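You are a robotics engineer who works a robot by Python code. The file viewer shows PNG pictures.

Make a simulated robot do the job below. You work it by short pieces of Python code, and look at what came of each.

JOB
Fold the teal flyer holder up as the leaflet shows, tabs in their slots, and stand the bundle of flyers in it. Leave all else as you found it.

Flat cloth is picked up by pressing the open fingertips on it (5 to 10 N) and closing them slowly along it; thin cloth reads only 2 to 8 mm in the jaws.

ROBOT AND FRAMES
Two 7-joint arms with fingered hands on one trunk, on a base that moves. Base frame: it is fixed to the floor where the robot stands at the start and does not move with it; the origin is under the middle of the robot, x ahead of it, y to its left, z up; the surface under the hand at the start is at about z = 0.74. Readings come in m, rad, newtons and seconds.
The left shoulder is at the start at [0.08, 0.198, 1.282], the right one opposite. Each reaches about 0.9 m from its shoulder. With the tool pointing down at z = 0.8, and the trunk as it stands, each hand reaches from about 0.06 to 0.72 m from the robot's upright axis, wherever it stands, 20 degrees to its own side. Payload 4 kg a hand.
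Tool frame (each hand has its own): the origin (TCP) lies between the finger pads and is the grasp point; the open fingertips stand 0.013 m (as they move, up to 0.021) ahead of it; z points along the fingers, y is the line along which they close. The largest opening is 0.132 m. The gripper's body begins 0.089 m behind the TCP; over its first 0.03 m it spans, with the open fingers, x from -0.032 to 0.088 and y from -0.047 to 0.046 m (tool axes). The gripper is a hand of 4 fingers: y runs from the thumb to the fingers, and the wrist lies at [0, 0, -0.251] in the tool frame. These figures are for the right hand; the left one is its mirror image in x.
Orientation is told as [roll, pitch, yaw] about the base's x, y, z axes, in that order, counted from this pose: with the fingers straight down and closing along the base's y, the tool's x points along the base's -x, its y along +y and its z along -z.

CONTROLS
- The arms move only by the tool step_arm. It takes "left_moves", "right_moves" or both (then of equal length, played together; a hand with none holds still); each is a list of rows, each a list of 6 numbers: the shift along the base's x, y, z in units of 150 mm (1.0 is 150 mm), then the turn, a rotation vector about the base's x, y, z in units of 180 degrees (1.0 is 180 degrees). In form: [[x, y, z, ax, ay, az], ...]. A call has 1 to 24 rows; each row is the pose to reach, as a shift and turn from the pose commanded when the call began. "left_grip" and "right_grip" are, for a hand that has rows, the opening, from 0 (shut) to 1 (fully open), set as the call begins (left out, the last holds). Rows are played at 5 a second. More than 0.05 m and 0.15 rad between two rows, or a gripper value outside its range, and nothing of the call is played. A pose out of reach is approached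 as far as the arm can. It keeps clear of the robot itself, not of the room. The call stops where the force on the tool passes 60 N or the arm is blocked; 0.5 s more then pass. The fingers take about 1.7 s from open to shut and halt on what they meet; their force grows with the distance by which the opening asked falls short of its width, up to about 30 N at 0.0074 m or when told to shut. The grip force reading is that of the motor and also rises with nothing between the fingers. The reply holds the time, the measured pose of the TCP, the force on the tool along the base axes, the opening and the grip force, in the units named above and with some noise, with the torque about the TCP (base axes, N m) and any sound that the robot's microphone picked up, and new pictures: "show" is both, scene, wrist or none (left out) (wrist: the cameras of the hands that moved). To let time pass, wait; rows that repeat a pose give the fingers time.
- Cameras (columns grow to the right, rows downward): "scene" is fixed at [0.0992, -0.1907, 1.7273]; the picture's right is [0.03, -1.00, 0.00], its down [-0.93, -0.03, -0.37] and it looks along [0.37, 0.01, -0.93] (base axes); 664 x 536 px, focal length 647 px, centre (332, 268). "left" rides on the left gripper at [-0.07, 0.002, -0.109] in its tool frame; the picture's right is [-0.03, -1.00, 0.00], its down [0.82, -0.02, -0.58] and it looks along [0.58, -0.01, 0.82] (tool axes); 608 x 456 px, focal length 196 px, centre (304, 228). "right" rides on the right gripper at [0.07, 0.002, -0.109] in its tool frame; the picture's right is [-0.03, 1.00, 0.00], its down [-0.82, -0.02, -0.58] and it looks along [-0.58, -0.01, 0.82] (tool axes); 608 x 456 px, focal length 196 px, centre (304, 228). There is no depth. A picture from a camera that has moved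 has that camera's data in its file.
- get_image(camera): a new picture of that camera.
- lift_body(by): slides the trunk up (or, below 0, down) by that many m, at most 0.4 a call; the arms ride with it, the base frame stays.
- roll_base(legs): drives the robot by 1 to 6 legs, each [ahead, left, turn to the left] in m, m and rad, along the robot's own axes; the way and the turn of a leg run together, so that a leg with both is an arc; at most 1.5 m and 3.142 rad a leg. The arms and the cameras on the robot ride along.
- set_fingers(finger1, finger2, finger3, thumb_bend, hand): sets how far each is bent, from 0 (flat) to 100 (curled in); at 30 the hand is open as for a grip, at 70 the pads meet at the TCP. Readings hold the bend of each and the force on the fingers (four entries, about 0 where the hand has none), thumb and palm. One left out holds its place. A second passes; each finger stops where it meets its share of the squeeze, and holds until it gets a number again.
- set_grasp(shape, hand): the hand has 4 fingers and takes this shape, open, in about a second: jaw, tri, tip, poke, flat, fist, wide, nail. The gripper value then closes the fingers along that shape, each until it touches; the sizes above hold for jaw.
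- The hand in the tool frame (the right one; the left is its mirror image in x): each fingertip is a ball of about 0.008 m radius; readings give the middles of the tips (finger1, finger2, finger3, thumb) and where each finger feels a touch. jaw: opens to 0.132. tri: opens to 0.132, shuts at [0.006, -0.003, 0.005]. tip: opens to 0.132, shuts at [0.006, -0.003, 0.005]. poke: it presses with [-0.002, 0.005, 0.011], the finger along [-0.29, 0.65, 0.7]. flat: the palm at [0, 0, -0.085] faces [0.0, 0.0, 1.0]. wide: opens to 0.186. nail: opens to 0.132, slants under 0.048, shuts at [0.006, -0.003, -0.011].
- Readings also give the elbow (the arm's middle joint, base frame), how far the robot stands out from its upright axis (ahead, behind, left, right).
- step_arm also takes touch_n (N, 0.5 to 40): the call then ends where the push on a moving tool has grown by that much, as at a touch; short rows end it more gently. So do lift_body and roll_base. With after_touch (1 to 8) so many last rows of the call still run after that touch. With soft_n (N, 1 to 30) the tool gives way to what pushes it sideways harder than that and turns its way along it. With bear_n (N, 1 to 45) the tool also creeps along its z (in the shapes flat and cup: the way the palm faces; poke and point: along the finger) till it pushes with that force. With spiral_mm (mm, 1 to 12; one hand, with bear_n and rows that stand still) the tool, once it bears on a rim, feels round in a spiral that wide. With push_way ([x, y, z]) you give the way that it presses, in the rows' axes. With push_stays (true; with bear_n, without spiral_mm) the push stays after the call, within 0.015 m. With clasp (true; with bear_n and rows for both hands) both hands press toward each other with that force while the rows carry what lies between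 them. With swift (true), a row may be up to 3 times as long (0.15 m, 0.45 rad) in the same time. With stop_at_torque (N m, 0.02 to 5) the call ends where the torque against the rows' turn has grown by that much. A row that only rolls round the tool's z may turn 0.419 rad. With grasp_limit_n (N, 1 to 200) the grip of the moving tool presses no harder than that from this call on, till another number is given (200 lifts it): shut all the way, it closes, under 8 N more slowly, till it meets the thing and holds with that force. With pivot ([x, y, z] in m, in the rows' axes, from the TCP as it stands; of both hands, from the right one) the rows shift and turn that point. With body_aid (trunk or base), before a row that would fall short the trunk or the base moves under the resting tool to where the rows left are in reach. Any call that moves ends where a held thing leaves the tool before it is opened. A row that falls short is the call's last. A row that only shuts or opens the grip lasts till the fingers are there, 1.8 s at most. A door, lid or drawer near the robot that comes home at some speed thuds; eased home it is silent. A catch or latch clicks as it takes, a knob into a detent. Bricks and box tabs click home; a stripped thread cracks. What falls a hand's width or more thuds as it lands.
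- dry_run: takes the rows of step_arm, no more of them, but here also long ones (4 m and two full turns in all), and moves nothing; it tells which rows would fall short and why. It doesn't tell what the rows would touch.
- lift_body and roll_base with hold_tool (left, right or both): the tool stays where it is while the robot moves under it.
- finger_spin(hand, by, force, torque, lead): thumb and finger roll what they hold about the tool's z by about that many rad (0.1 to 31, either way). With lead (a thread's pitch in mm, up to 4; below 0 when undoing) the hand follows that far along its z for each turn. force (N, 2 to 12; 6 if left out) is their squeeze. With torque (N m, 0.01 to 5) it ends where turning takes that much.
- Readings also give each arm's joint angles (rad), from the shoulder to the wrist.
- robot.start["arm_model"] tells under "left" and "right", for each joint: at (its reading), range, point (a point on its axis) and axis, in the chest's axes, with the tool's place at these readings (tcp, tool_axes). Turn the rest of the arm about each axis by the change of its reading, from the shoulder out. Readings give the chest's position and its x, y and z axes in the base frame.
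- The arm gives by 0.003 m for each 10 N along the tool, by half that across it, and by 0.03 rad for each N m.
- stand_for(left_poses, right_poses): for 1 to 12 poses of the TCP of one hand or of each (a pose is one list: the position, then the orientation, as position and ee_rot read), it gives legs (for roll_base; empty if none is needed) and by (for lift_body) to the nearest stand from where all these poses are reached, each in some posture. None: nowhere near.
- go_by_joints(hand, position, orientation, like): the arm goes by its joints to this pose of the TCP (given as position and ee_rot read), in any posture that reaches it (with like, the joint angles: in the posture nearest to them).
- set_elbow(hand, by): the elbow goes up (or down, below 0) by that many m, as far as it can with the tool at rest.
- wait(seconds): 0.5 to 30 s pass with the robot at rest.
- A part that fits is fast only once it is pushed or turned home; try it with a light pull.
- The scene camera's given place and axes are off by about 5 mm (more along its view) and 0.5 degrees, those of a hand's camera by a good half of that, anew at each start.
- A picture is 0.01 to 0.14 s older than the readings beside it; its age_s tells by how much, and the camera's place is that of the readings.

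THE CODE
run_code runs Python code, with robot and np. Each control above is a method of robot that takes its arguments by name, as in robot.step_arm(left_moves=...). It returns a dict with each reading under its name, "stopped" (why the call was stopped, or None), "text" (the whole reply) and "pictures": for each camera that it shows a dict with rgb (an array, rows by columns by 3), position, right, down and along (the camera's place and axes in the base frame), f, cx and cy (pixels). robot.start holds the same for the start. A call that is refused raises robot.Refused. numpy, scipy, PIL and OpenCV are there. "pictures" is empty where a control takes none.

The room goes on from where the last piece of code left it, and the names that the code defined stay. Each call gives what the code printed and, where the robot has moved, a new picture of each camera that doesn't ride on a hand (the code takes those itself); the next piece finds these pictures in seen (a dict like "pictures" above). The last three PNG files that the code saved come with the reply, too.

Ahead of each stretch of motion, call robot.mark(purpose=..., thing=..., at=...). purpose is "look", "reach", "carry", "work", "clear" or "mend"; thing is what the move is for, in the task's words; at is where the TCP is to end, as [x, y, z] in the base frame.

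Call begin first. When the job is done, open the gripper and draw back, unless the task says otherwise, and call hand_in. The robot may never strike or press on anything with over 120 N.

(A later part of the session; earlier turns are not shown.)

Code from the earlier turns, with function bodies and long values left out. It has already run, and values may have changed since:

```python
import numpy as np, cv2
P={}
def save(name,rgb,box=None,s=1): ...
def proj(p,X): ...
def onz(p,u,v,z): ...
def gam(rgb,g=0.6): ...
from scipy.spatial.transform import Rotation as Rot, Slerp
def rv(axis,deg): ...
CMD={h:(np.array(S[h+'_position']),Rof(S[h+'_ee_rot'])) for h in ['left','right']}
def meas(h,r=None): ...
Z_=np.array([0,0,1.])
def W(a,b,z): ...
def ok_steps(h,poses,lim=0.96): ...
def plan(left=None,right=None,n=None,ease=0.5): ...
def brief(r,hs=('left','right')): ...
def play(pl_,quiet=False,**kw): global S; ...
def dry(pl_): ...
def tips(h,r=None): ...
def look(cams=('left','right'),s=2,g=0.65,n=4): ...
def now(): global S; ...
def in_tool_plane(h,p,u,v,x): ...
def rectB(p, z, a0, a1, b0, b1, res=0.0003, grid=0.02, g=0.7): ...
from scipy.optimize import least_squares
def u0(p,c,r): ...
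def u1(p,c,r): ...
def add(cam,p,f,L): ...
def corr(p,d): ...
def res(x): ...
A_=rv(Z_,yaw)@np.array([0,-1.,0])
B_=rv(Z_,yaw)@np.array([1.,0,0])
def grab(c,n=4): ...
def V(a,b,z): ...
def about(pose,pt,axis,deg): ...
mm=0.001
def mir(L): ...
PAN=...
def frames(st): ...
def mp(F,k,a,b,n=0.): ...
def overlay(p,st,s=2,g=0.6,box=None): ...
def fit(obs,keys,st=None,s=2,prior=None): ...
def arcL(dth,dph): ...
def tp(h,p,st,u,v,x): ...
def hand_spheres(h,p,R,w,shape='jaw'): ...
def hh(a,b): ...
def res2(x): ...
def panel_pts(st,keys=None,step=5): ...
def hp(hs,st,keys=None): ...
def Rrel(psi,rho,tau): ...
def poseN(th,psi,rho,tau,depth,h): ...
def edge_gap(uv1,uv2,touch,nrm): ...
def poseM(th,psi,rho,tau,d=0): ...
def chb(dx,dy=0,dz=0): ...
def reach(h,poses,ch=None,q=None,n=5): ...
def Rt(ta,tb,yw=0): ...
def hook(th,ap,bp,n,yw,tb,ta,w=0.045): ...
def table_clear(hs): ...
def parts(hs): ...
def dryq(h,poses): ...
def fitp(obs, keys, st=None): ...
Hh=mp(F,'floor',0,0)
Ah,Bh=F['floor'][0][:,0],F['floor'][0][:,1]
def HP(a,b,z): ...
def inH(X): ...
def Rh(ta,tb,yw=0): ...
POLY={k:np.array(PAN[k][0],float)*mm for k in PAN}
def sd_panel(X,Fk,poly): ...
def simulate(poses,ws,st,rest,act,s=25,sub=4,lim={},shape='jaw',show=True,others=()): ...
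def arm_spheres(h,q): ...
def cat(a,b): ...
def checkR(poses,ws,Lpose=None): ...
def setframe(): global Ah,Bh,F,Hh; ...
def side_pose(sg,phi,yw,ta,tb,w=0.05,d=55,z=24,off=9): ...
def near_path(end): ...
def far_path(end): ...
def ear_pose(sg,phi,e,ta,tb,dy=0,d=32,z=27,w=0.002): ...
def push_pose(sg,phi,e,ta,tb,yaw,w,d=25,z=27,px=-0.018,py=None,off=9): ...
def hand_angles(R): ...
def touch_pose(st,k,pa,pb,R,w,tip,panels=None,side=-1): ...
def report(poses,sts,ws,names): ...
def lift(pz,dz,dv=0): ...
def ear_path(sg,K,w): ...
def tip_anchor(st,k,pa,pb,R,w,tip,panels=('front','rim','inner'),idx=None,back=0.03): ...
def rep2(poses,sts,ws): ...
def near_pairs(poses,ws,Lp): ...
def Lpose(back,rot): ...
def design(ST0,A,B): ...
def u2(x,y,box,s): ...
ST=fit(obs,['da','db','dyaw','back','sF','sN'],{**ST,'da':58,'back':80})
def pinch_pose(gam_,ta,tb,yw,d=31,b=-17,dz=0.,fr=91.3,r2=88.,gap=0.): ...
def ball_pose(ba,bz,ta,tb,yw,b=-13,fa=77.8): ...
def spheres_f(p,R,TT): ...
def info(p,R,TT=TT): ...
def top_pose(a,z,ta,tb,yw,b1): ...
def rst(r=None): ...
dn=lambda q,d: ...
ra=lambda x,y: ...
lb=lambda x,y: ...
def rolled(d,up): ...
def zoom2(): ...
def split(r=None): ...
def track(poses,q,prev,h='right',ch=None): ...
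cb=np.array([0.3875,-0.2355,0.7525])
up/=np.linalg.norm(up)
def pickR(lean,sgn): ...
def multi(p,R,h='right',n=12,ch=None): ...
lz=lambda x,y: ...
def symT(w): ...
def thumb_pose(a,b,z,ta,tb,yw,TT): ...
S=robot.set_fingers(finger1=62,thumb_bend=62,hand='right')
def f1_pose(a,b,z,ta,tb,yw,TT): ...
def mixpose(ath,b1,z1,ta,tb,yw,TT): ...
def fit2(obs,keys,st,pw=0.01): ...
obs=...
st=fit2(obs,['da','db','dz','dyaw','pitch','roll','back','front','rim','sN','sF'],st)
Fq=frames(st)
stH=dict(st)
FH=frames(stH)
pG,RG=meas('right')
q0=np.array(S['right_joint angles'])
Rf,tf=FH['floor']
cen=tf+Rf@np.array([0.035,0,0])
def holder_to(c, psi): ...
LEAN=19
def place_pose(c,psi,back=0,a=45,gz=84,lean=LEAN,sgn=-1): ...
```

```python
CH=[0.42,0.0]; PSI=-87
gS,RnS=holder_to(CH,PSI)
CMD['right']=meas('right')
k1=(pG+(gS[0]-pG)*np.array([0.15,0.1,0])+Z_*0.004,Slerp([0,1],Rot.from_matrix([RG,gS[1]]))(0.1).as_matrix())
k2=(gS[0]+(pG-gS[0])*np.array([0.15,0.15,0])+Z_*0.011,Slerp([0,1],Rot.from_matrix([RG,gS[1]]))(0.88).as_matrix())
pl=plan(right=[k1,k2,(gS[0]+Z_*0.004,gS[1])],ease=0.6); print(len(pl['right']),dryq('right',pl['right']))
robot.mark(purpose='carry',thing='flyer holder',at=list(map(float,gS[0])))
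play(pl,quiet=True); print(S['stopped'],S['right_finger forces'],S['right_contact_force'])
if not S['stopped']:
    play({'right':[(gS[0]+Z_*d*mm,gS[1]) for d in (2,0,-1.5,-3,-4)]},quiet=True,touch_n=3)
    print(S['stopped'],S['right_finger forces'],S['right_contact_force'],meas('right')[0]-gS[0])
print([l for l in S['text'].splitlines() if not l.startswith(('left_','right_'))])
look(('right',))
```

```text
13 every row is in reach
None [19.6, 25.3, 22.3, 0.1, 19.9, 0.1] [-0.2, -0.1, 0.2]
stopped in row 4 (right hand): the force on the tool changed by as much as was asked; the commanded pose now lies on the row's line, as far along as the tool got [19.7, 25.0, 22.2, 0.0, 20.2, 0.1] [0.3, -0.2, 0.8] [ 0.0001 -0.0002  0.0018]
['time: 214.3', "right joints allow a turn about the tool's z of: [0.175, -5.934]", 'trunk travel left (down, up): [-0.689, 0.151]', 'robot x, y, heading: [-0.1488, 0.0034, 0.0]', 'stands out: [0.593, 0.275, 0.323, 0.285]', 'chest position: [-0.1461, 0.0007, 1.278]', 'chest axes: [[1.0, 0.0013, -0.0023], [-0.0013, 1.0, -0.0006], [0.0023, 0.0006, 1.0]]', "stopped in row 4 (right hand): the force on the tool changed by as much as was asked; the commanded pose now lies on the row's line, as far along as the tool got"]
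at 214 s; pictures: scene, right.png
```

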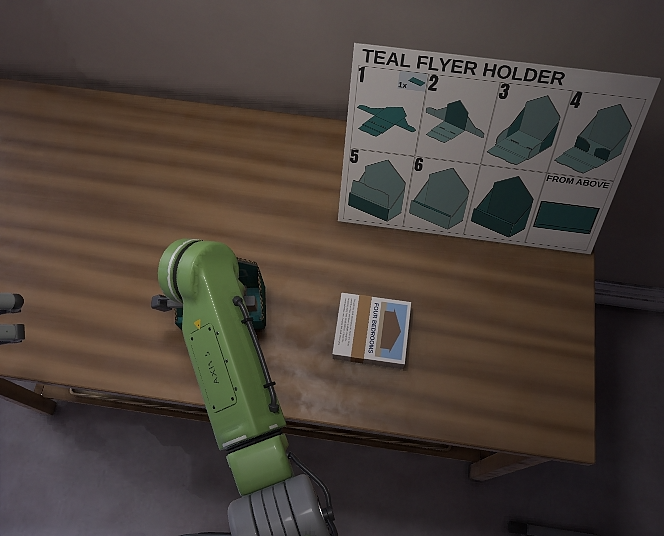

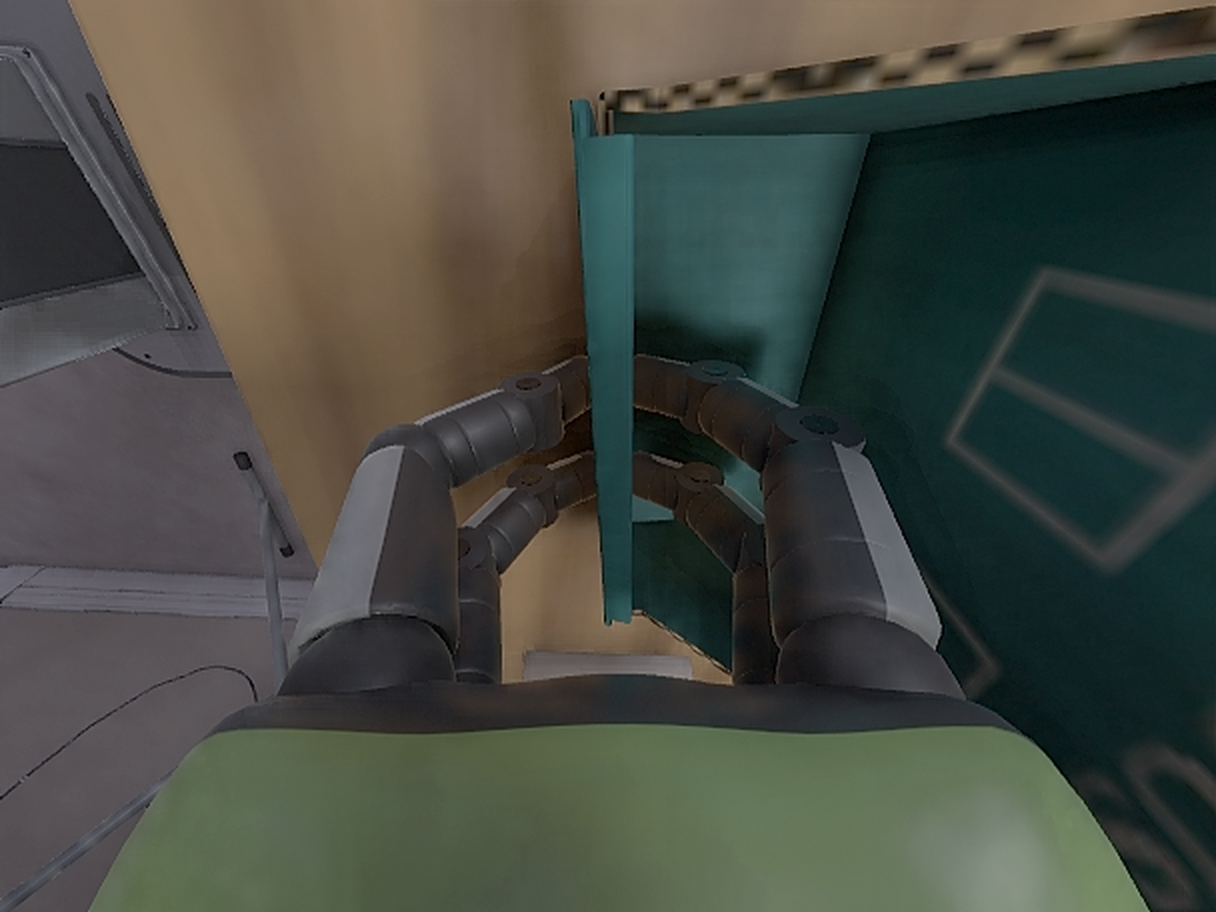

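```python
robot.mark(purpose='clear',thing='flyer holder',at=list(map(float,CMD['right'][0])))
play({'right':[CMD['right']]*4},quiet=True,right_grip=0.24)
print(S['stopped'],S['right_finger forces'],S['right_contact_force'],S['right_fingertips'],S['right_gripper_width'],S['right_bend'])
print([l for l in S['text'].splitlines() if not l.startswith(('left_','right_'))])
look(('right',),n=6)
save('a.png',np.hstack([cv2.resize(gam(P['right']['rgb'],0.45)[35:185,270:370],(600,900),interpolation=cv2.INTER_CUBIC),cv2.resize(gam(P['right']['rgb'],0.45)[180:330,270:370],(600,900),interpolation=cv2.INTER_CUBIC)]))
```

```text
None [4.6, 3.9, 0.0, 0.0, 0.0, 0.0] [-0.3, -0.2, 8.3] [[0.0181, 0.0294, 0.0064], [-0.0183, 0.0271, 0.0062], [-0.0185, -0.0237, 0.0047], [0.0174, -0.0251, 0.0055]] 0.0328 [57.0, 58.0, 61.0, 61.0]
['time: 216.4', "right joints allow a turn about the tool's z of: [0.175, -5.934]", 'trunk travel left (down, up): [-0.689, 0.151]', 'robot x, y, heading: [-0.1488, 0.0034, 0.0]', 'stands out: [0.601, 0.275, 0.323, 0.285]', 'chest position: [-0.1472, 0.0006, 1.2799]', 'chest axes: [[1.0, 0.0013, -0.0011], [-0.0013, 1.0, -0.0006], [0.0011, 0.0006, 1.0]]', 'heard: click, click']
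at 216 s; pictures: scene, right.png, a.png
```

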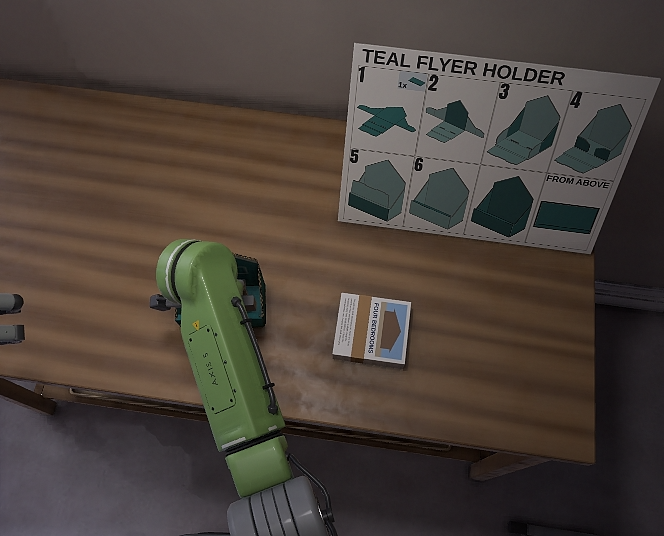

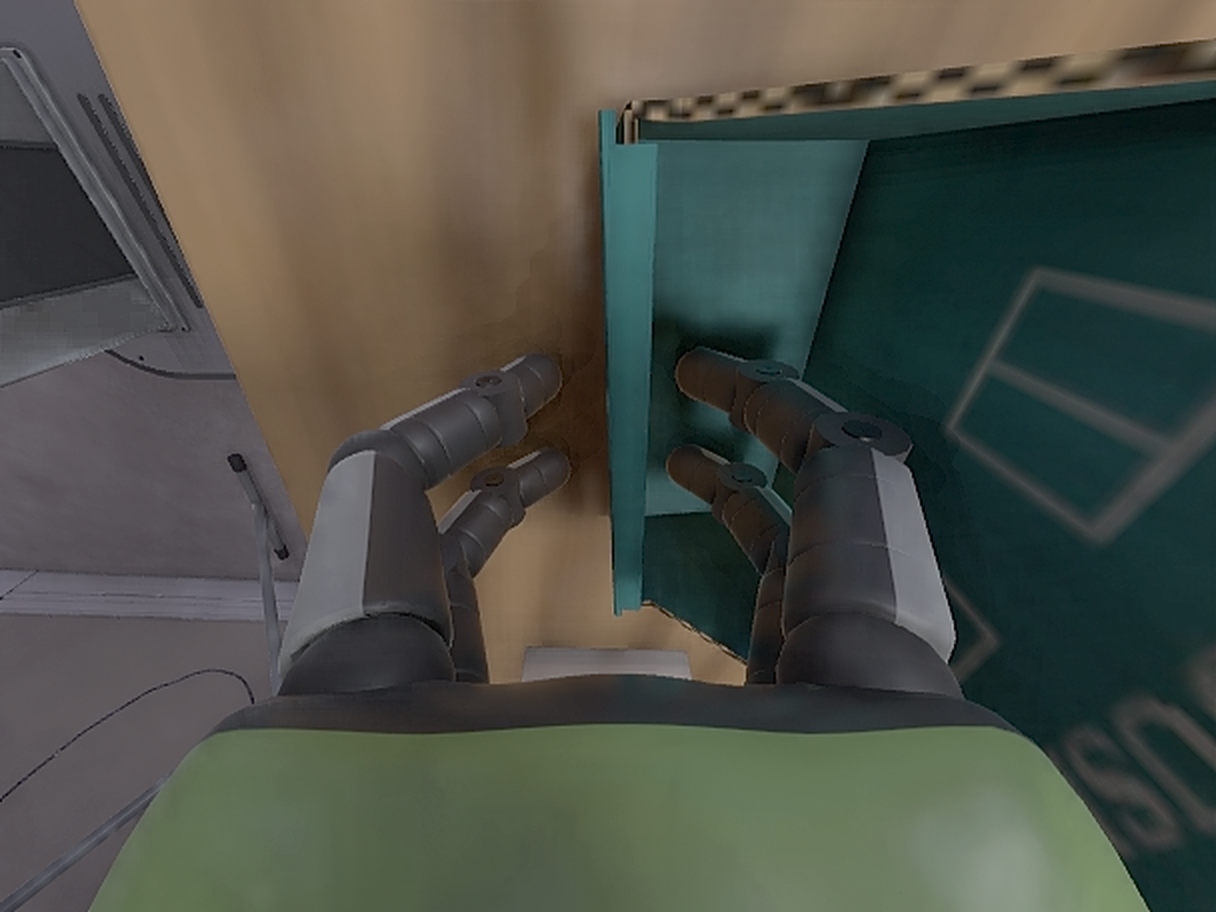

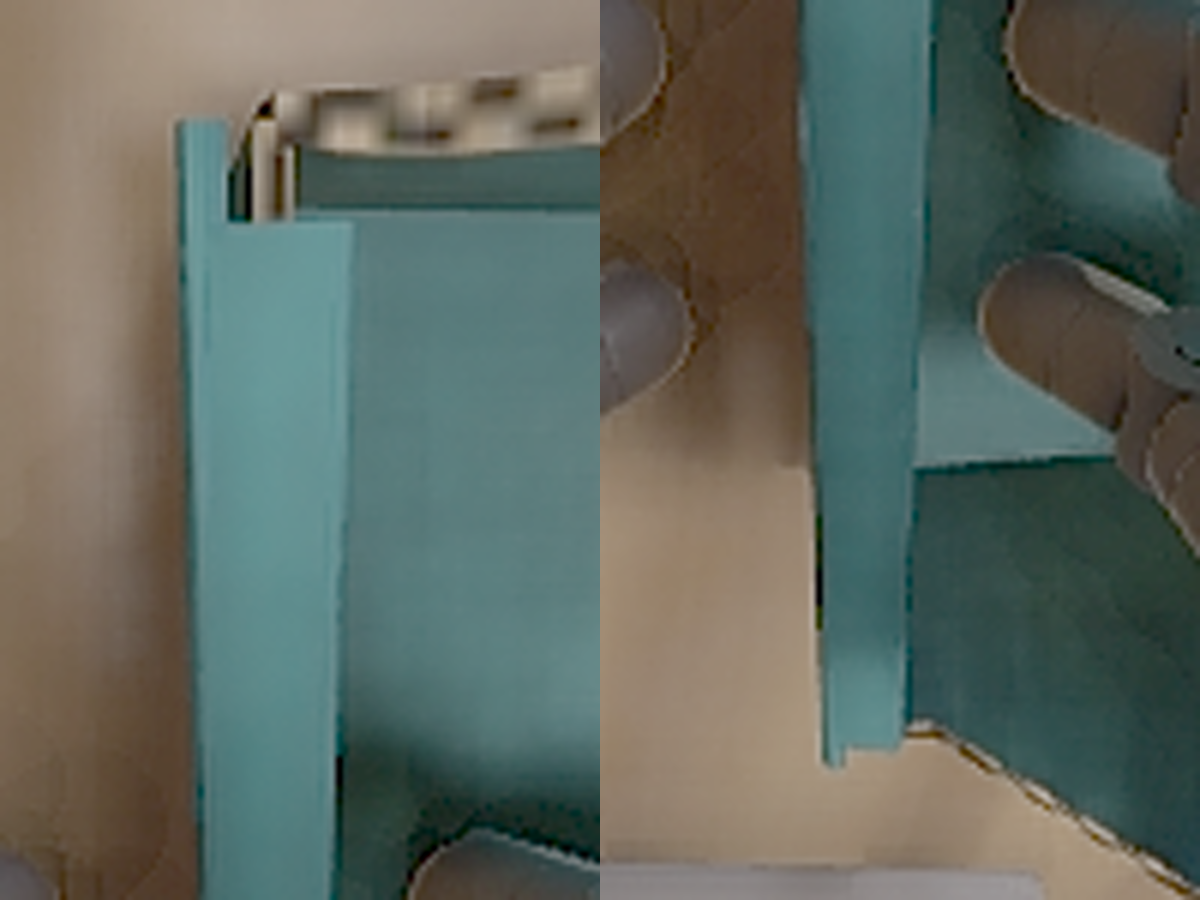

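```python
look(('right','scene'),n=6)
st=dict(ST); st.update(dz=0,pitch=0,roll=0,back=90,front=90,rim=90,inner=90,sN=88.5,sF=88.5)
a_=RnS[:,0]; org=np.array([CH[0],CH[1],0.74])-a_*0.035
st.update(da=float((org-W(0,0,0))@A_*1e3),db=float((org-W(0,0,0))@B_*1e3),dyaw=float(np.degrees(np.arctan2(a_@B_,a_@A_))))
obs=[('right','front',117.3,-65.7,0,270+203/6,35+121/6),('right','front',117.3,65.7,0,270+235/6,180+768/6),
('right','rim',117.3,-61.5,-0.9,270+203/6,35+224/6),('right','rim',123.8,-61.5,-0.9,270+333/6,35+224/6),('right','rim',123.8,61.5,-0.9,270+292/6,180+749/6),
('right','floor',0.9,-63.3,0.9,434,70.5),('right','sF',-46.5,122,0,270+335/6,180+727/6),('right','sN',-46,-129.8,0,270+278/6,35+122/6),
('right','back',-62,-43,0.9,518.5,134.5),('right','back',-62,-13,0.9,472.5,216),('right','back',-92,-13,0.9,549,271.5)]
st=fit2(obs,['da','db','dyaw','back','front','rim','sN','sF'],st)
ST.update(st); ST['inner']=270-ST['front']-ST['rim']; setframe(); Fq=frames(ST)
print(Hh,Ah,Bh); rst()
save('a.png',overlay(P['right'],ST,3,0.45,(240,20,608,340)))
save('b.png',cv2.resize(gam(P['scene']['rgb'],0.7)[275:385,315:430],(1150,1100),interpolation=cv2.INTER_CUBIC))
```

```text
{'da': 146.1, 'db': -28.5, 'dyaw': -81.6, 'back': 91.9, 'front': 88.0, 'rim': 84.6, 'sN': 88.4, 'sF': 88.4} res [ 0.2  0.2 -0.2 -1.4  0.3  0.5 -0.4 -0.3 -0.2 -0.1  0.7 -0.3 -0.9 -0.  -1.1 -0.  -0.3  2.4  1.3 -0.2  0.4 -0.4]
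[0.4592 0.0016 0.7409] [-0.9989 -0.0479  0.    ] [ 0.0479 -0.9989  0.    ]
R tips [[39.7, -3.8, 11.6], [42.1, 32.6, 11.9], [92.9, 32.6, 10.8], [94.1, -3.3, 9.7]] bend [57.0, 58.0, 61.0, 61.0] ff [4.6, 3.9, 0.0, 0.0, 0.0]
  touch [[39.3, -4.7, 3.7], [40.4, 32.1, 3.6], None, None]
  F(a,b,z) [1.  0.1 4.5] ang [ 3.   0.4 -0.2]
L pinch [ 129.9 -256.9  225.1] F [ 0.2 -0.  -0. ] tq [-0.02, 0.03, -0.03] None stop None
  >> heard: click, click
at 216 s; pictures: scene.png, a.png, b.png
```

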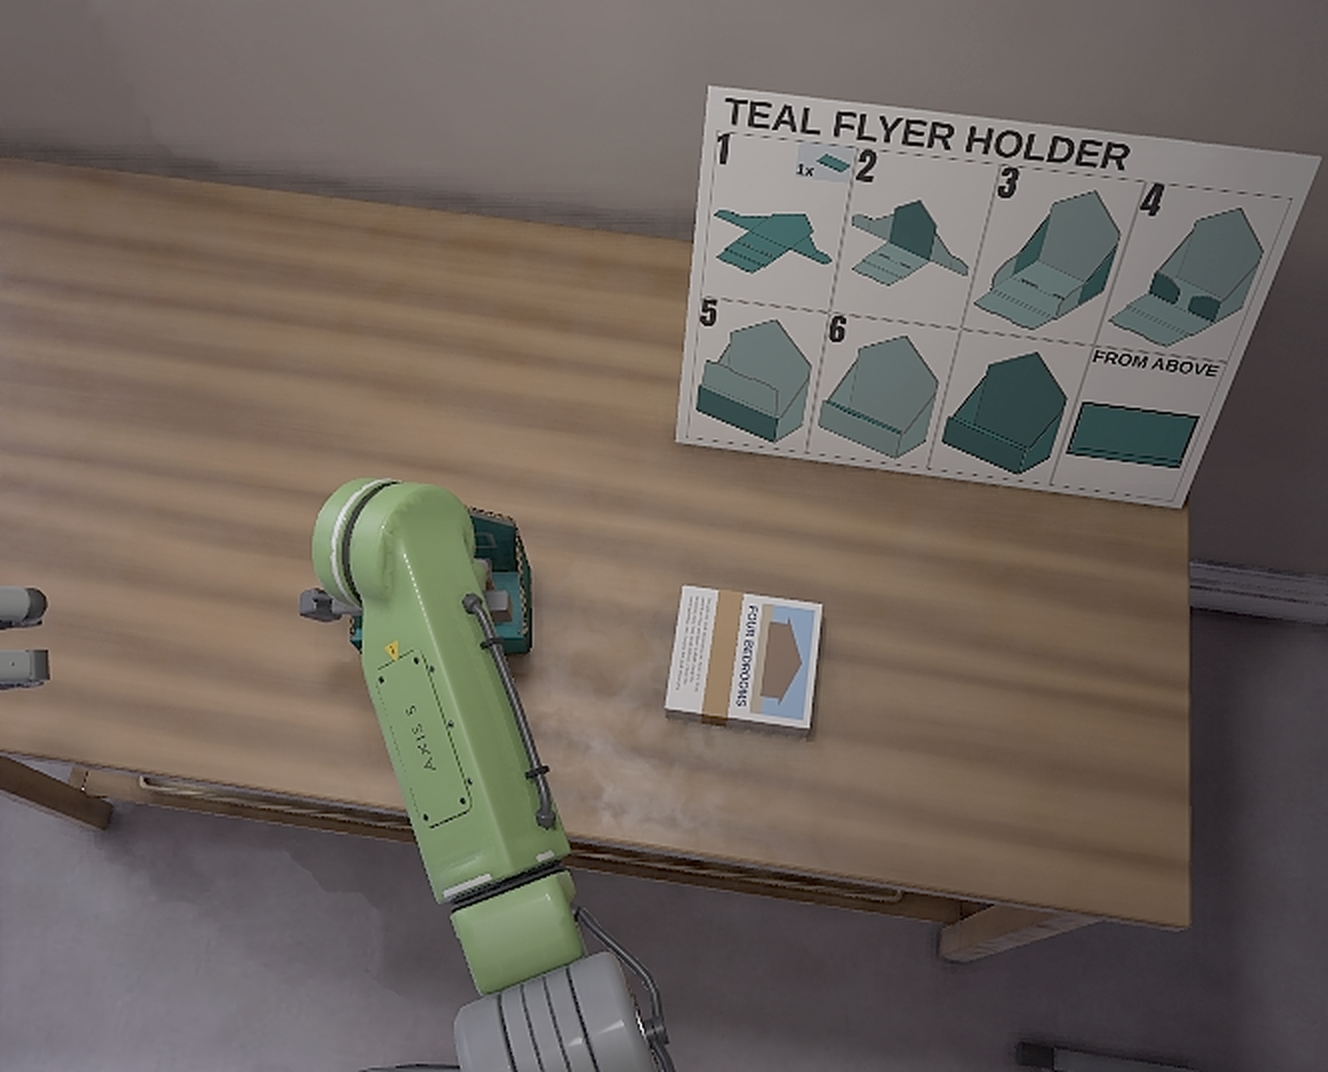

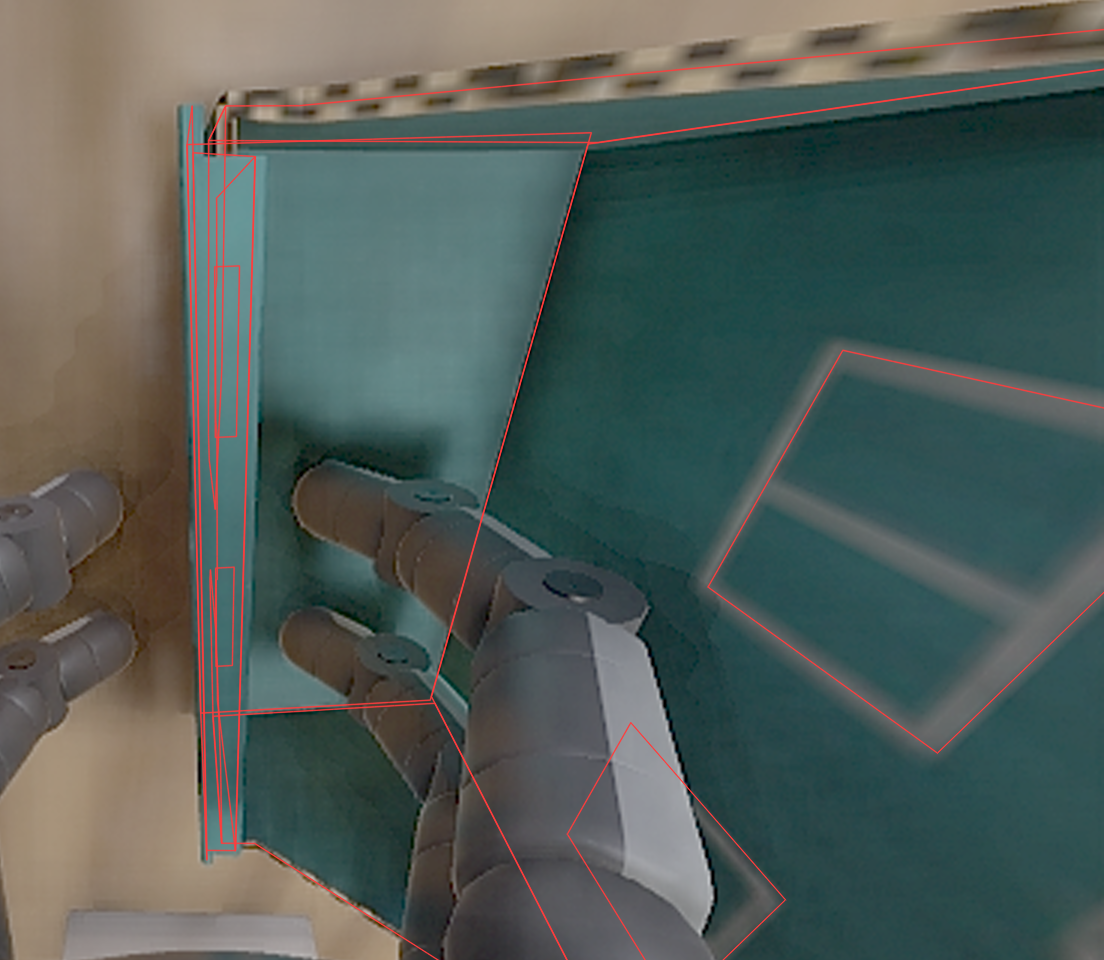

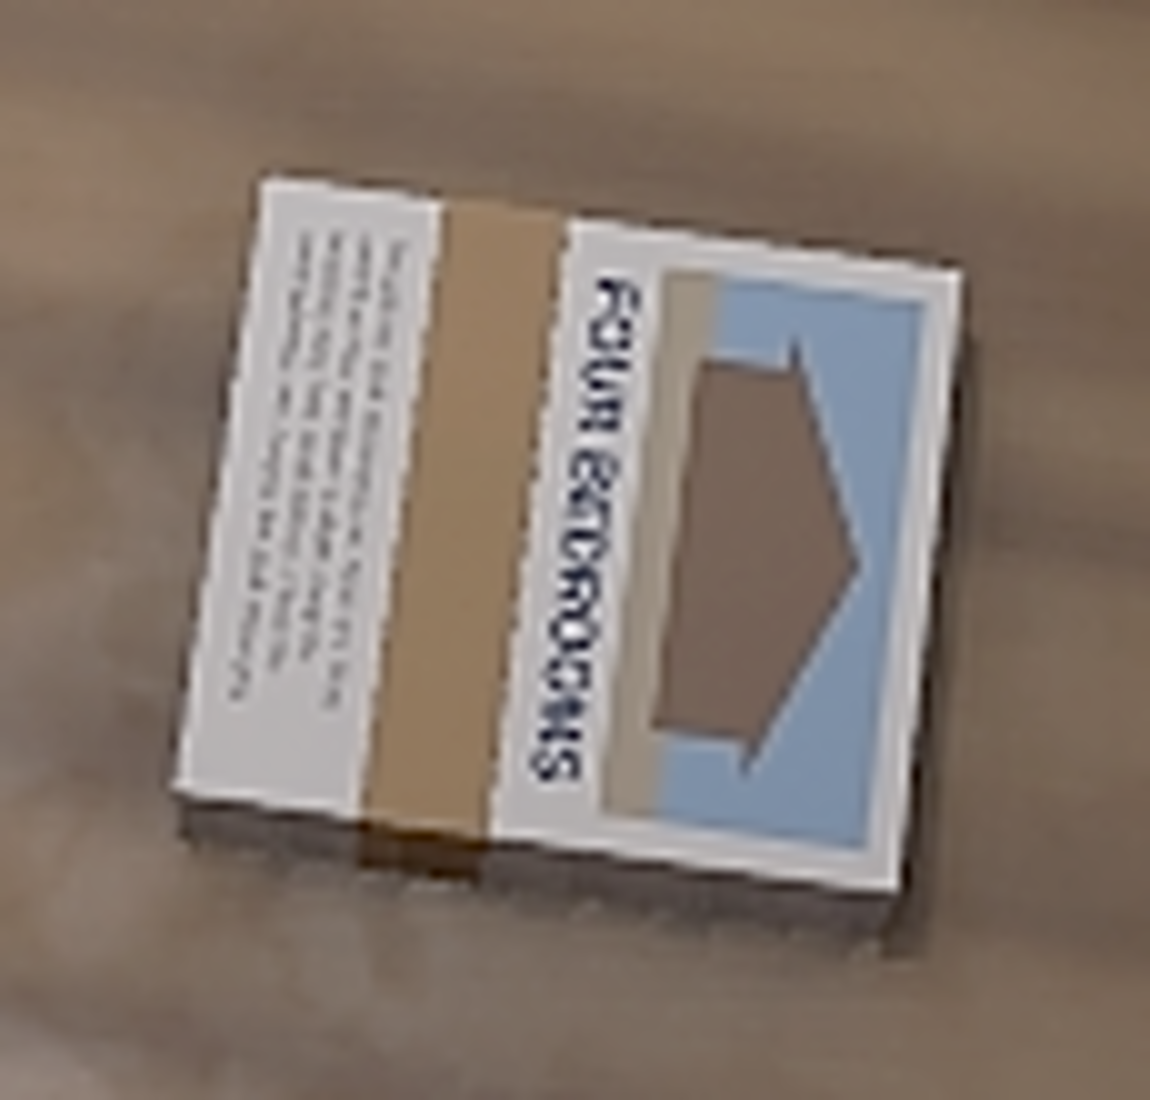

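```python
cs=np.array([onz(P['scene'],315+x/10,275+y/10,0.765) for x,y in [(262,178),(962,270),(898,892),(176,788)]]); print(np.round(cs,4))
cb=cs.mean(0); up=(cs[1]+cs[2]-cs[0]-cs[3]); up/=np.linalg.norm(up); wx=np.cross(up,Z_)
print(cb,up,np.linalg.norm(cs[1]-cs[0]),np.linalg.norm(cs[2]-cs[1]))
LEAN=17; Rp=pickR(LEAN,-1)
def pick_pose(cb,up,Rp,zlow=10.5,end=10):
    ball=Rp@np.array([-0.018,0,0.005]); c=np.array([cb[0],cb[1],0.7396])
    return (c+up*(0.055-end*mm)+Z_*zlow*mm-ball,Rp)
gP=pick_pose(cb,up,Rp); pre=(gP[0]+Z_*0.05,Rp)
pm,Rm=meas('right'); pc,Rc=CMD['right']
out=[(pm+(Z_*25+Ah*3)*mm,Rc),(pm+(Z_*55+Ah*8)*mm,Rc),(pm+(Z_*76+Ah*20+Bh*6)*mm,Rc)]
TT=np.array(S['right_fingertips'])
for g in out: 
    X,rad=spheres_f(*g,TT); print({n:round((sd_panel(X,Fq[n],POLY[n])-rad).min()*1e3) for n in ('back','sN','sF','rim','inner','front')})
robot.mark(purpose='clear',thing='flyer holder',at=list(map(float,out[-1][0])))
play(plan(right=out,n=4,ease=0.3),quiet=True); print(S['stopped'])
mid=(CMD['right'][0]*0.6+pre[0]*0.4+Z_*0.012+Ah*0.01,Slerp([0,1],Rot.from_matrix([Rc,Rp]))(0.4).as_matrix())
pl=plan(right=[mid,pre],n=9,ease=0.6); print(dryq('right',pl['right']))
for i,g in enumerate(pl['right'][:6]):
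    X,rad=hand_spheres('right',*g,min(0.132,0.033+0.06*(0.2*(i+1)+0.25))); print(min(round((sd_panel(X,Fq[n],POLY[n])-rad).min()*1e3) for n in ('back','sN','sF','rim')),end=' ')
```

```text
[[ 0.4429 -0.1885  0.765 ]
 [ 0.4307 -0.2985  0.765 ]
 [ 0.3312 -0.2873  0.765 ]
 [ 0.3442 -0.1777  0.765 ]]
[ 0.3872 -0.238   0.765 ] [-0.1143 -0.9934  0.    ] 0.11076102297769326 0.10013549268062145
{'back': 13, 'sN': 49, 'sF': 21, 'rim': 13, 'inner': 10, 'front': 16}
{'back': 17, 'sN': 52, 'sF': 26, 'rim': 14, 'inner': 14, 'front': 19}
{'back': 28, 'sN': 66, 'sF': 35, 'rim': 30, 'inner': 30, 'front': 32}
None
every row is in reach
22 23 20 44 77 111
at 218 s; pictures: scene
```

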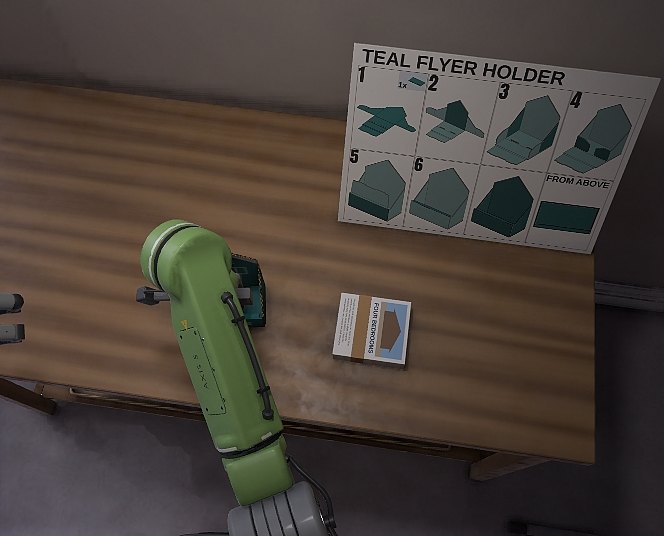

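```python
P['r_out']=grab('right',5); save('a.png',cv2.resize(gam(P['r_out']['rgb'],0.55),None,fx=2,fy=2,interpolation=cv2.INTER_CUBIC))
robot.mark(purpose='reach',thing='bundle of flyers',at=list(map(float,gP[0])))
play(pl,quiet=True,right_grip=0.97); print(S['stopped'],S['right_fingertips'],S['right_gripper_width'],meas('right')[0]-pre[0])
print([l for l in S['text'].splitlines() if 'heard' in l])
look(('right','scene'),n=5)
```

```text
None [[0.0181, 0.0721, 0.0051], [-0.0185, 0.0721, 0.005], [-0.0173, -0.0719, 0.0052], [0.0181, -0.0725, 0.0051]] 0.1269 [-0.001   0.0014 -0.0014]
[]
at 220 s; pictures: scene, a.png, right.png, scene.png
```

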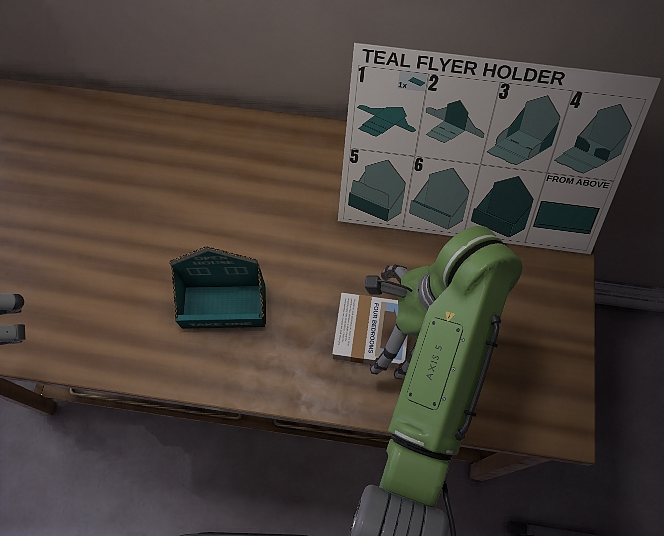

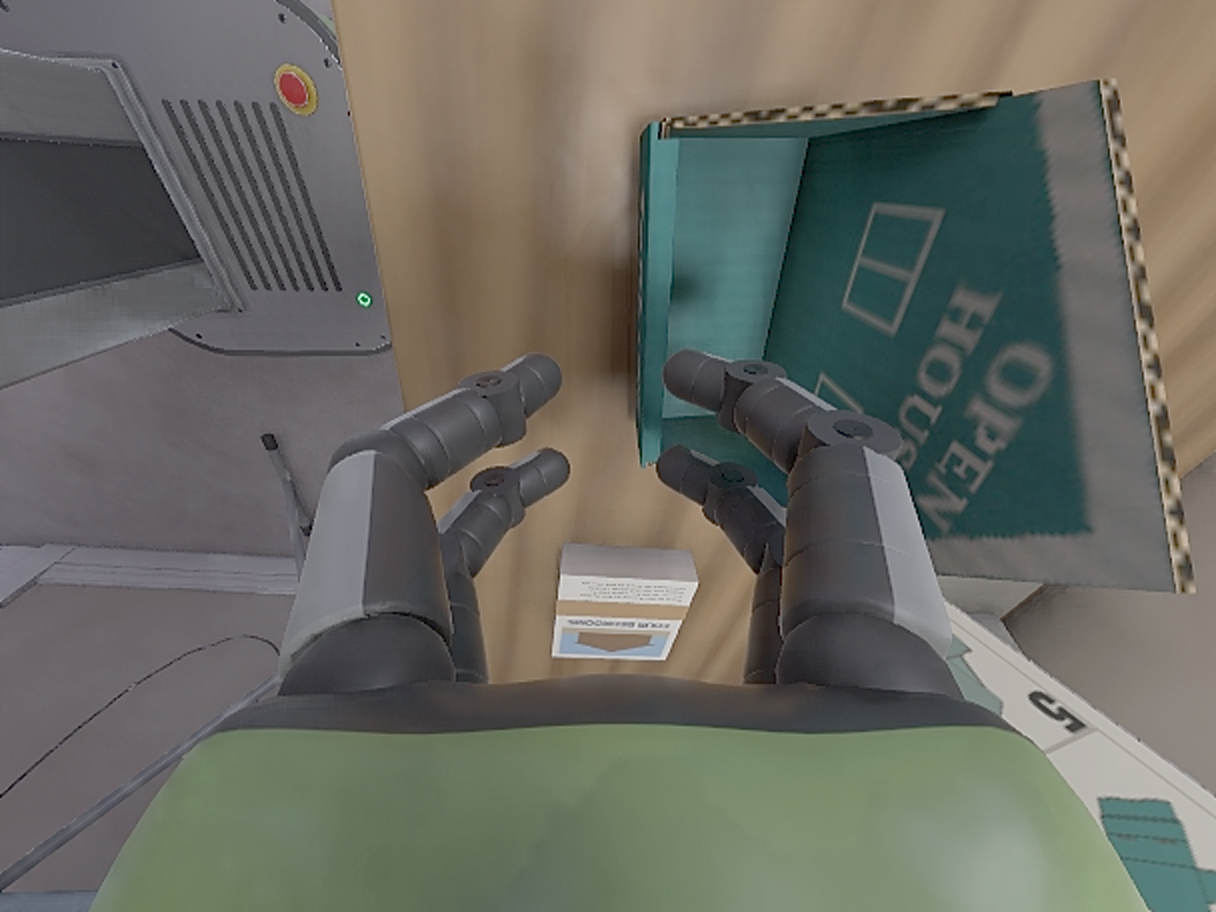

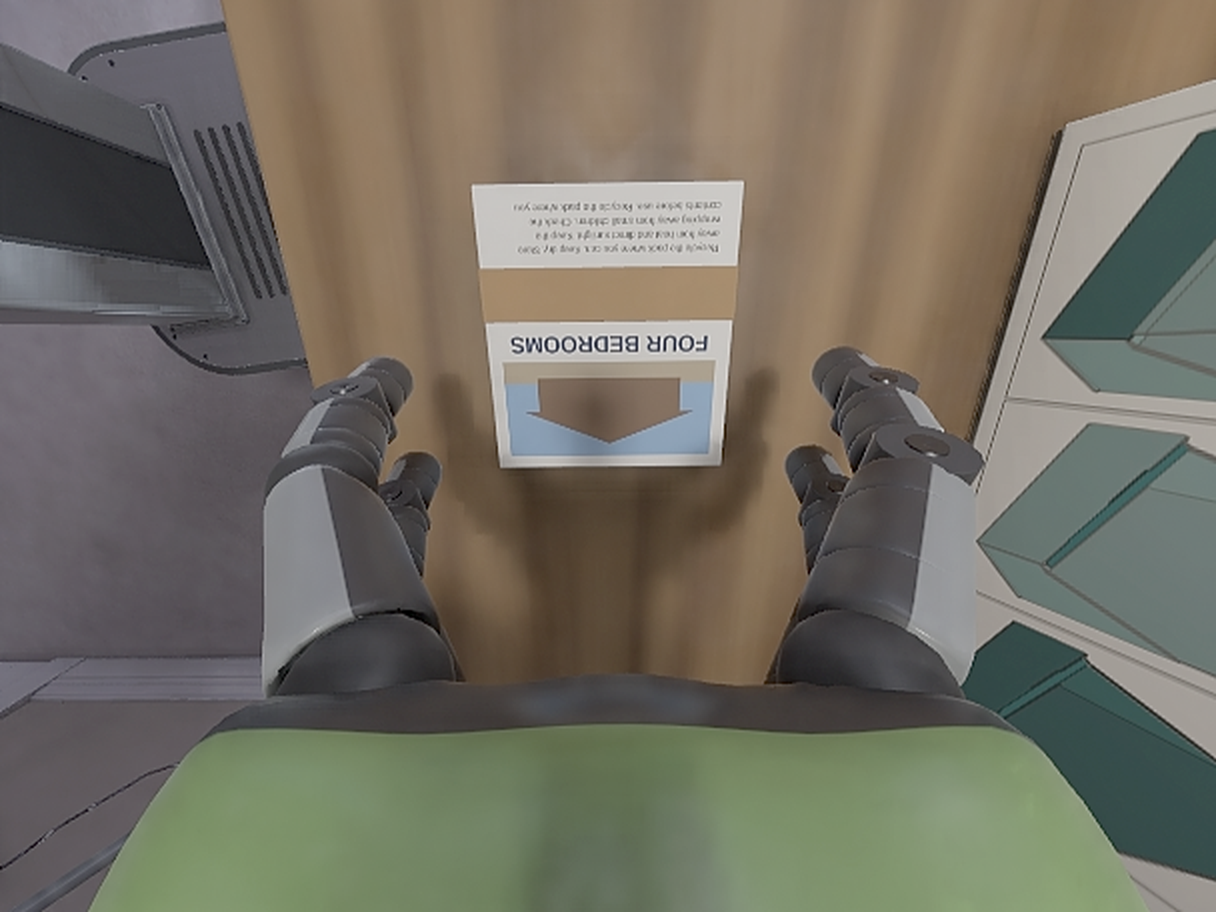

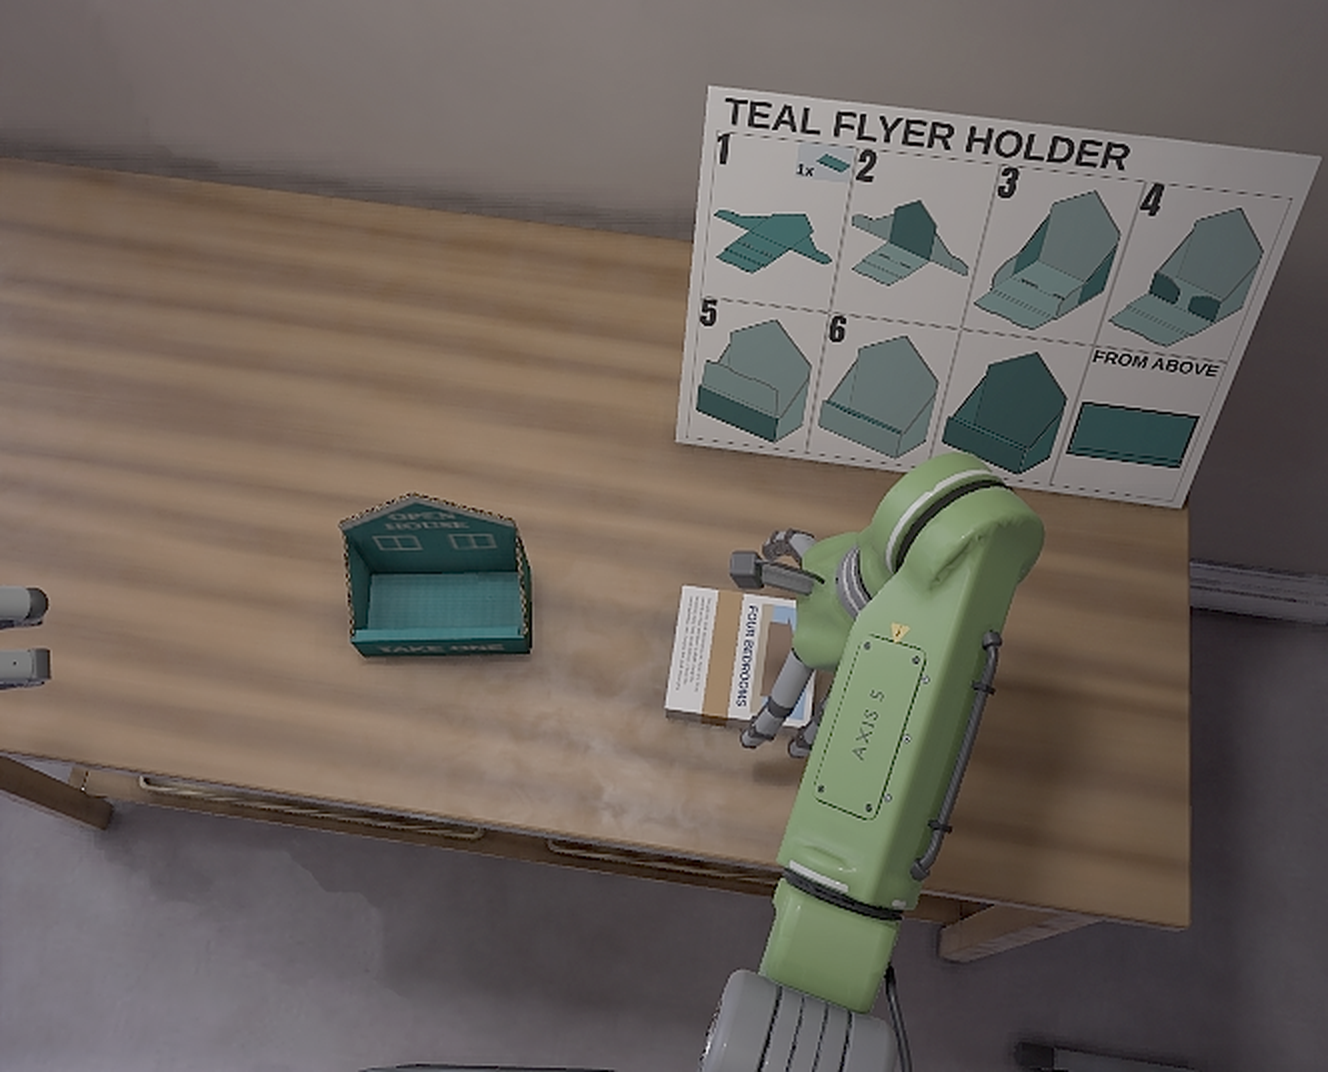

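```python
def ray(p,u,v):
    d=p['along']+p['right']*(u-p['cx'])/p['f']+p['down']*(v-p['cy'])/p['f']; return np.array(p['position']),d/np.linalg.norm(d)
def tri(rs):
    A=sum(np.eye(3)-np.outer(d,d) for o,d in rs); b=sum((np.eye(3)-np.outer(d,d))@o for o,d in rs); return np.linalg.solve(A,b)
rp=[(744,181),(721,464),(501,466),(472,185)]; op=[(698,581),(665,659),(553,657),(560,575)]
for z in (0.762,0.765,0.768):
    c=np.array([onz(P['right'],u/2,v/2,z) for u,v in rp]); print(z,np.round(c[:,:2],4).tolist(),np.round([np.linalg.norm(c[i]-c[(i+1)%4]) for i in range(4)],4))
for (u,v),(u2,v2) in zip(rp,op): print(np.round(tri([ray(P['right'],u/2,v/2),ray(P['r_out'],u2/2,v2/2)]),4))
print([np.round(onz(P['r_out'],u/2,v/2,0.7396),4) for u,v in [(690,550),(562,545)]])
```

```text
Traceback (most recent call last):
  File "code176", line 8, in <module>
    c=np.array([onz(P['right'],u/2,v/2,z) for u,v in rp]); print(z,np.round(c[:,:2],4).tolist(),np.round([np.linalg.norm(c[i]-c[(i+1)%4]) for i in range(4)],4))
                ~~~^^^^^^^^^^^^^^^^^^^^^^
  File "code2", line 16, in onz
    d=ray(p,u,v); return p['position']+d*(z-p['position'][2])/d[2]
                                       ~^^~~~~~~~~~~~~~~~~~~~
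TypeError: can't multiply sequence by non-int of type 'numpy.float64'
at 220 s; pictures: none, as the robot has not moved
```

```python
def ray(p,u,v): return p['along']+p['right']*(u-p['cx'])/p['f']+p['down']*(v-p['cy'])/p['f']
def ray2(p,u,v): d=ray(p,u,v); return np.array(p['position']),d/np.linalg.norm(d)
X=onz(P['right'],300,100,0.765); print(proj(P['right'],X))
for z in (0.762,0.765,0.768):
    c=np.array([onz(P['right'],u/2,v/2,z) for u,v in rp]); print(z,np.round(c[:,:2],4).tolist(),np.round([np.linalg.norm(c[i]-c[(i+1)%4]) for i in range(4)],4))
for (u,v),(u2,v2) in zip(rp,op): print(np.round(tri([ray2(P['right'],u/2,v/2),ray2(P['r_out'],u2/2,v2/2)]),4))
print([np.round(onz(P['r_out'],u/2,v/2,0.7396),4) for u,v in [(690,550),(562,545)]])
```

```text
[299.9944 100.0328]
0.762 [[0.447, -0.1852], [0.4334, -0.2994], [0.3295, -0.287], [0.3429, -0.1727]] [0.115  0.1046 0.115  0.1047]
0.765 [[0.446, -0.186], [0.4326, -0.2983], [0.3305, -0.286], [0.3437, -0.1737]] [0.1131 0.1029 0.1131 0.103 ]
0.768 [[0.445, -0.1868], [0.4319, -0.2971], [0.3315, -0.2851], [0.3445, -0.1748]] [0.1111 0.1011 0.1111 0.1012]
[ 0.4429 -0.1873  0.769 ]
[ 0.4302 -0.2969  0.7684]
[ 0.3314 -0.2848  0.7693]
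[ 0.3436 -0.1752  0.7695]
[array([ 0.4416, -0.1872,  0.7396]), array([ 0.3421, -0.1786,  0.7396])]
at 220 s; pictures: none, as the robot has not moved
```

```python
cf=np.array([tri([ray2(P['right'],u/2,v/2),ray2(P['r_out'],u2/2,v2/2)]) for (u,v),(u2,v2) in zip(rp,op)])
cb=cf.mean(0); up=(cf[1]+cf[2]-cf[0]-cf[3]); up[2]=0; up/=np.linalg.norm(up); wx=np.cross(up,Z_); Rp=pickR(LEAN,-1)
gP=pick_pose(cb,up,Rp,zlow=12.5,end=10); CMD['right']=(meas('right')[0],CMD['right'][1])
play(plan(right=[gP],n=4,ease=0.7),quiet=True); print(S['stopped'],S['right_contact_force'],meas('right')[0]-gP[0])
if not S['stopped'] and abs(S['right_contact_force'][2])<3:
    play({'right':[gP]},quiet=True,right_grip=0,grasp_limit_n=18)
    p,R=meas('right'); T=p+np.array(S['right_fingertips'])@R.T
    print(S['stopped'],S['right_finger forces'],S['right_contact_force'],S['right_gripper_width'],S['right_fingertips'])
    print(np.round(np.c_[(T-cb)@up,(T-cb)@wx,T[:,2]-0.7396]*1e3,1))
look(('right',),n=4)
```

```text
None [-0.7, 0.2, -0.1] [ 0.001  -0.001   0.0023]
None [16.0, 16.7, 17.0, 0.0, 14.8, 0.0] [0.9, -0.3, -0.4] 0.0932 [[0.0182, 0.0528, 0.0052], [-0.0174, 0.0528, 0.0053], [-0.0181, -0.0571, 0.0049], [0.0181, -0.0565, 0.0062]]
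[[ 11.9 -54.1  24.6]
 [ 45.9 -54.3  13.9]
 [ 47.2  55.6  13.8]
 [ 12.2  55.2  23.3]]
at 224 s; pictures: scene, right.png
```

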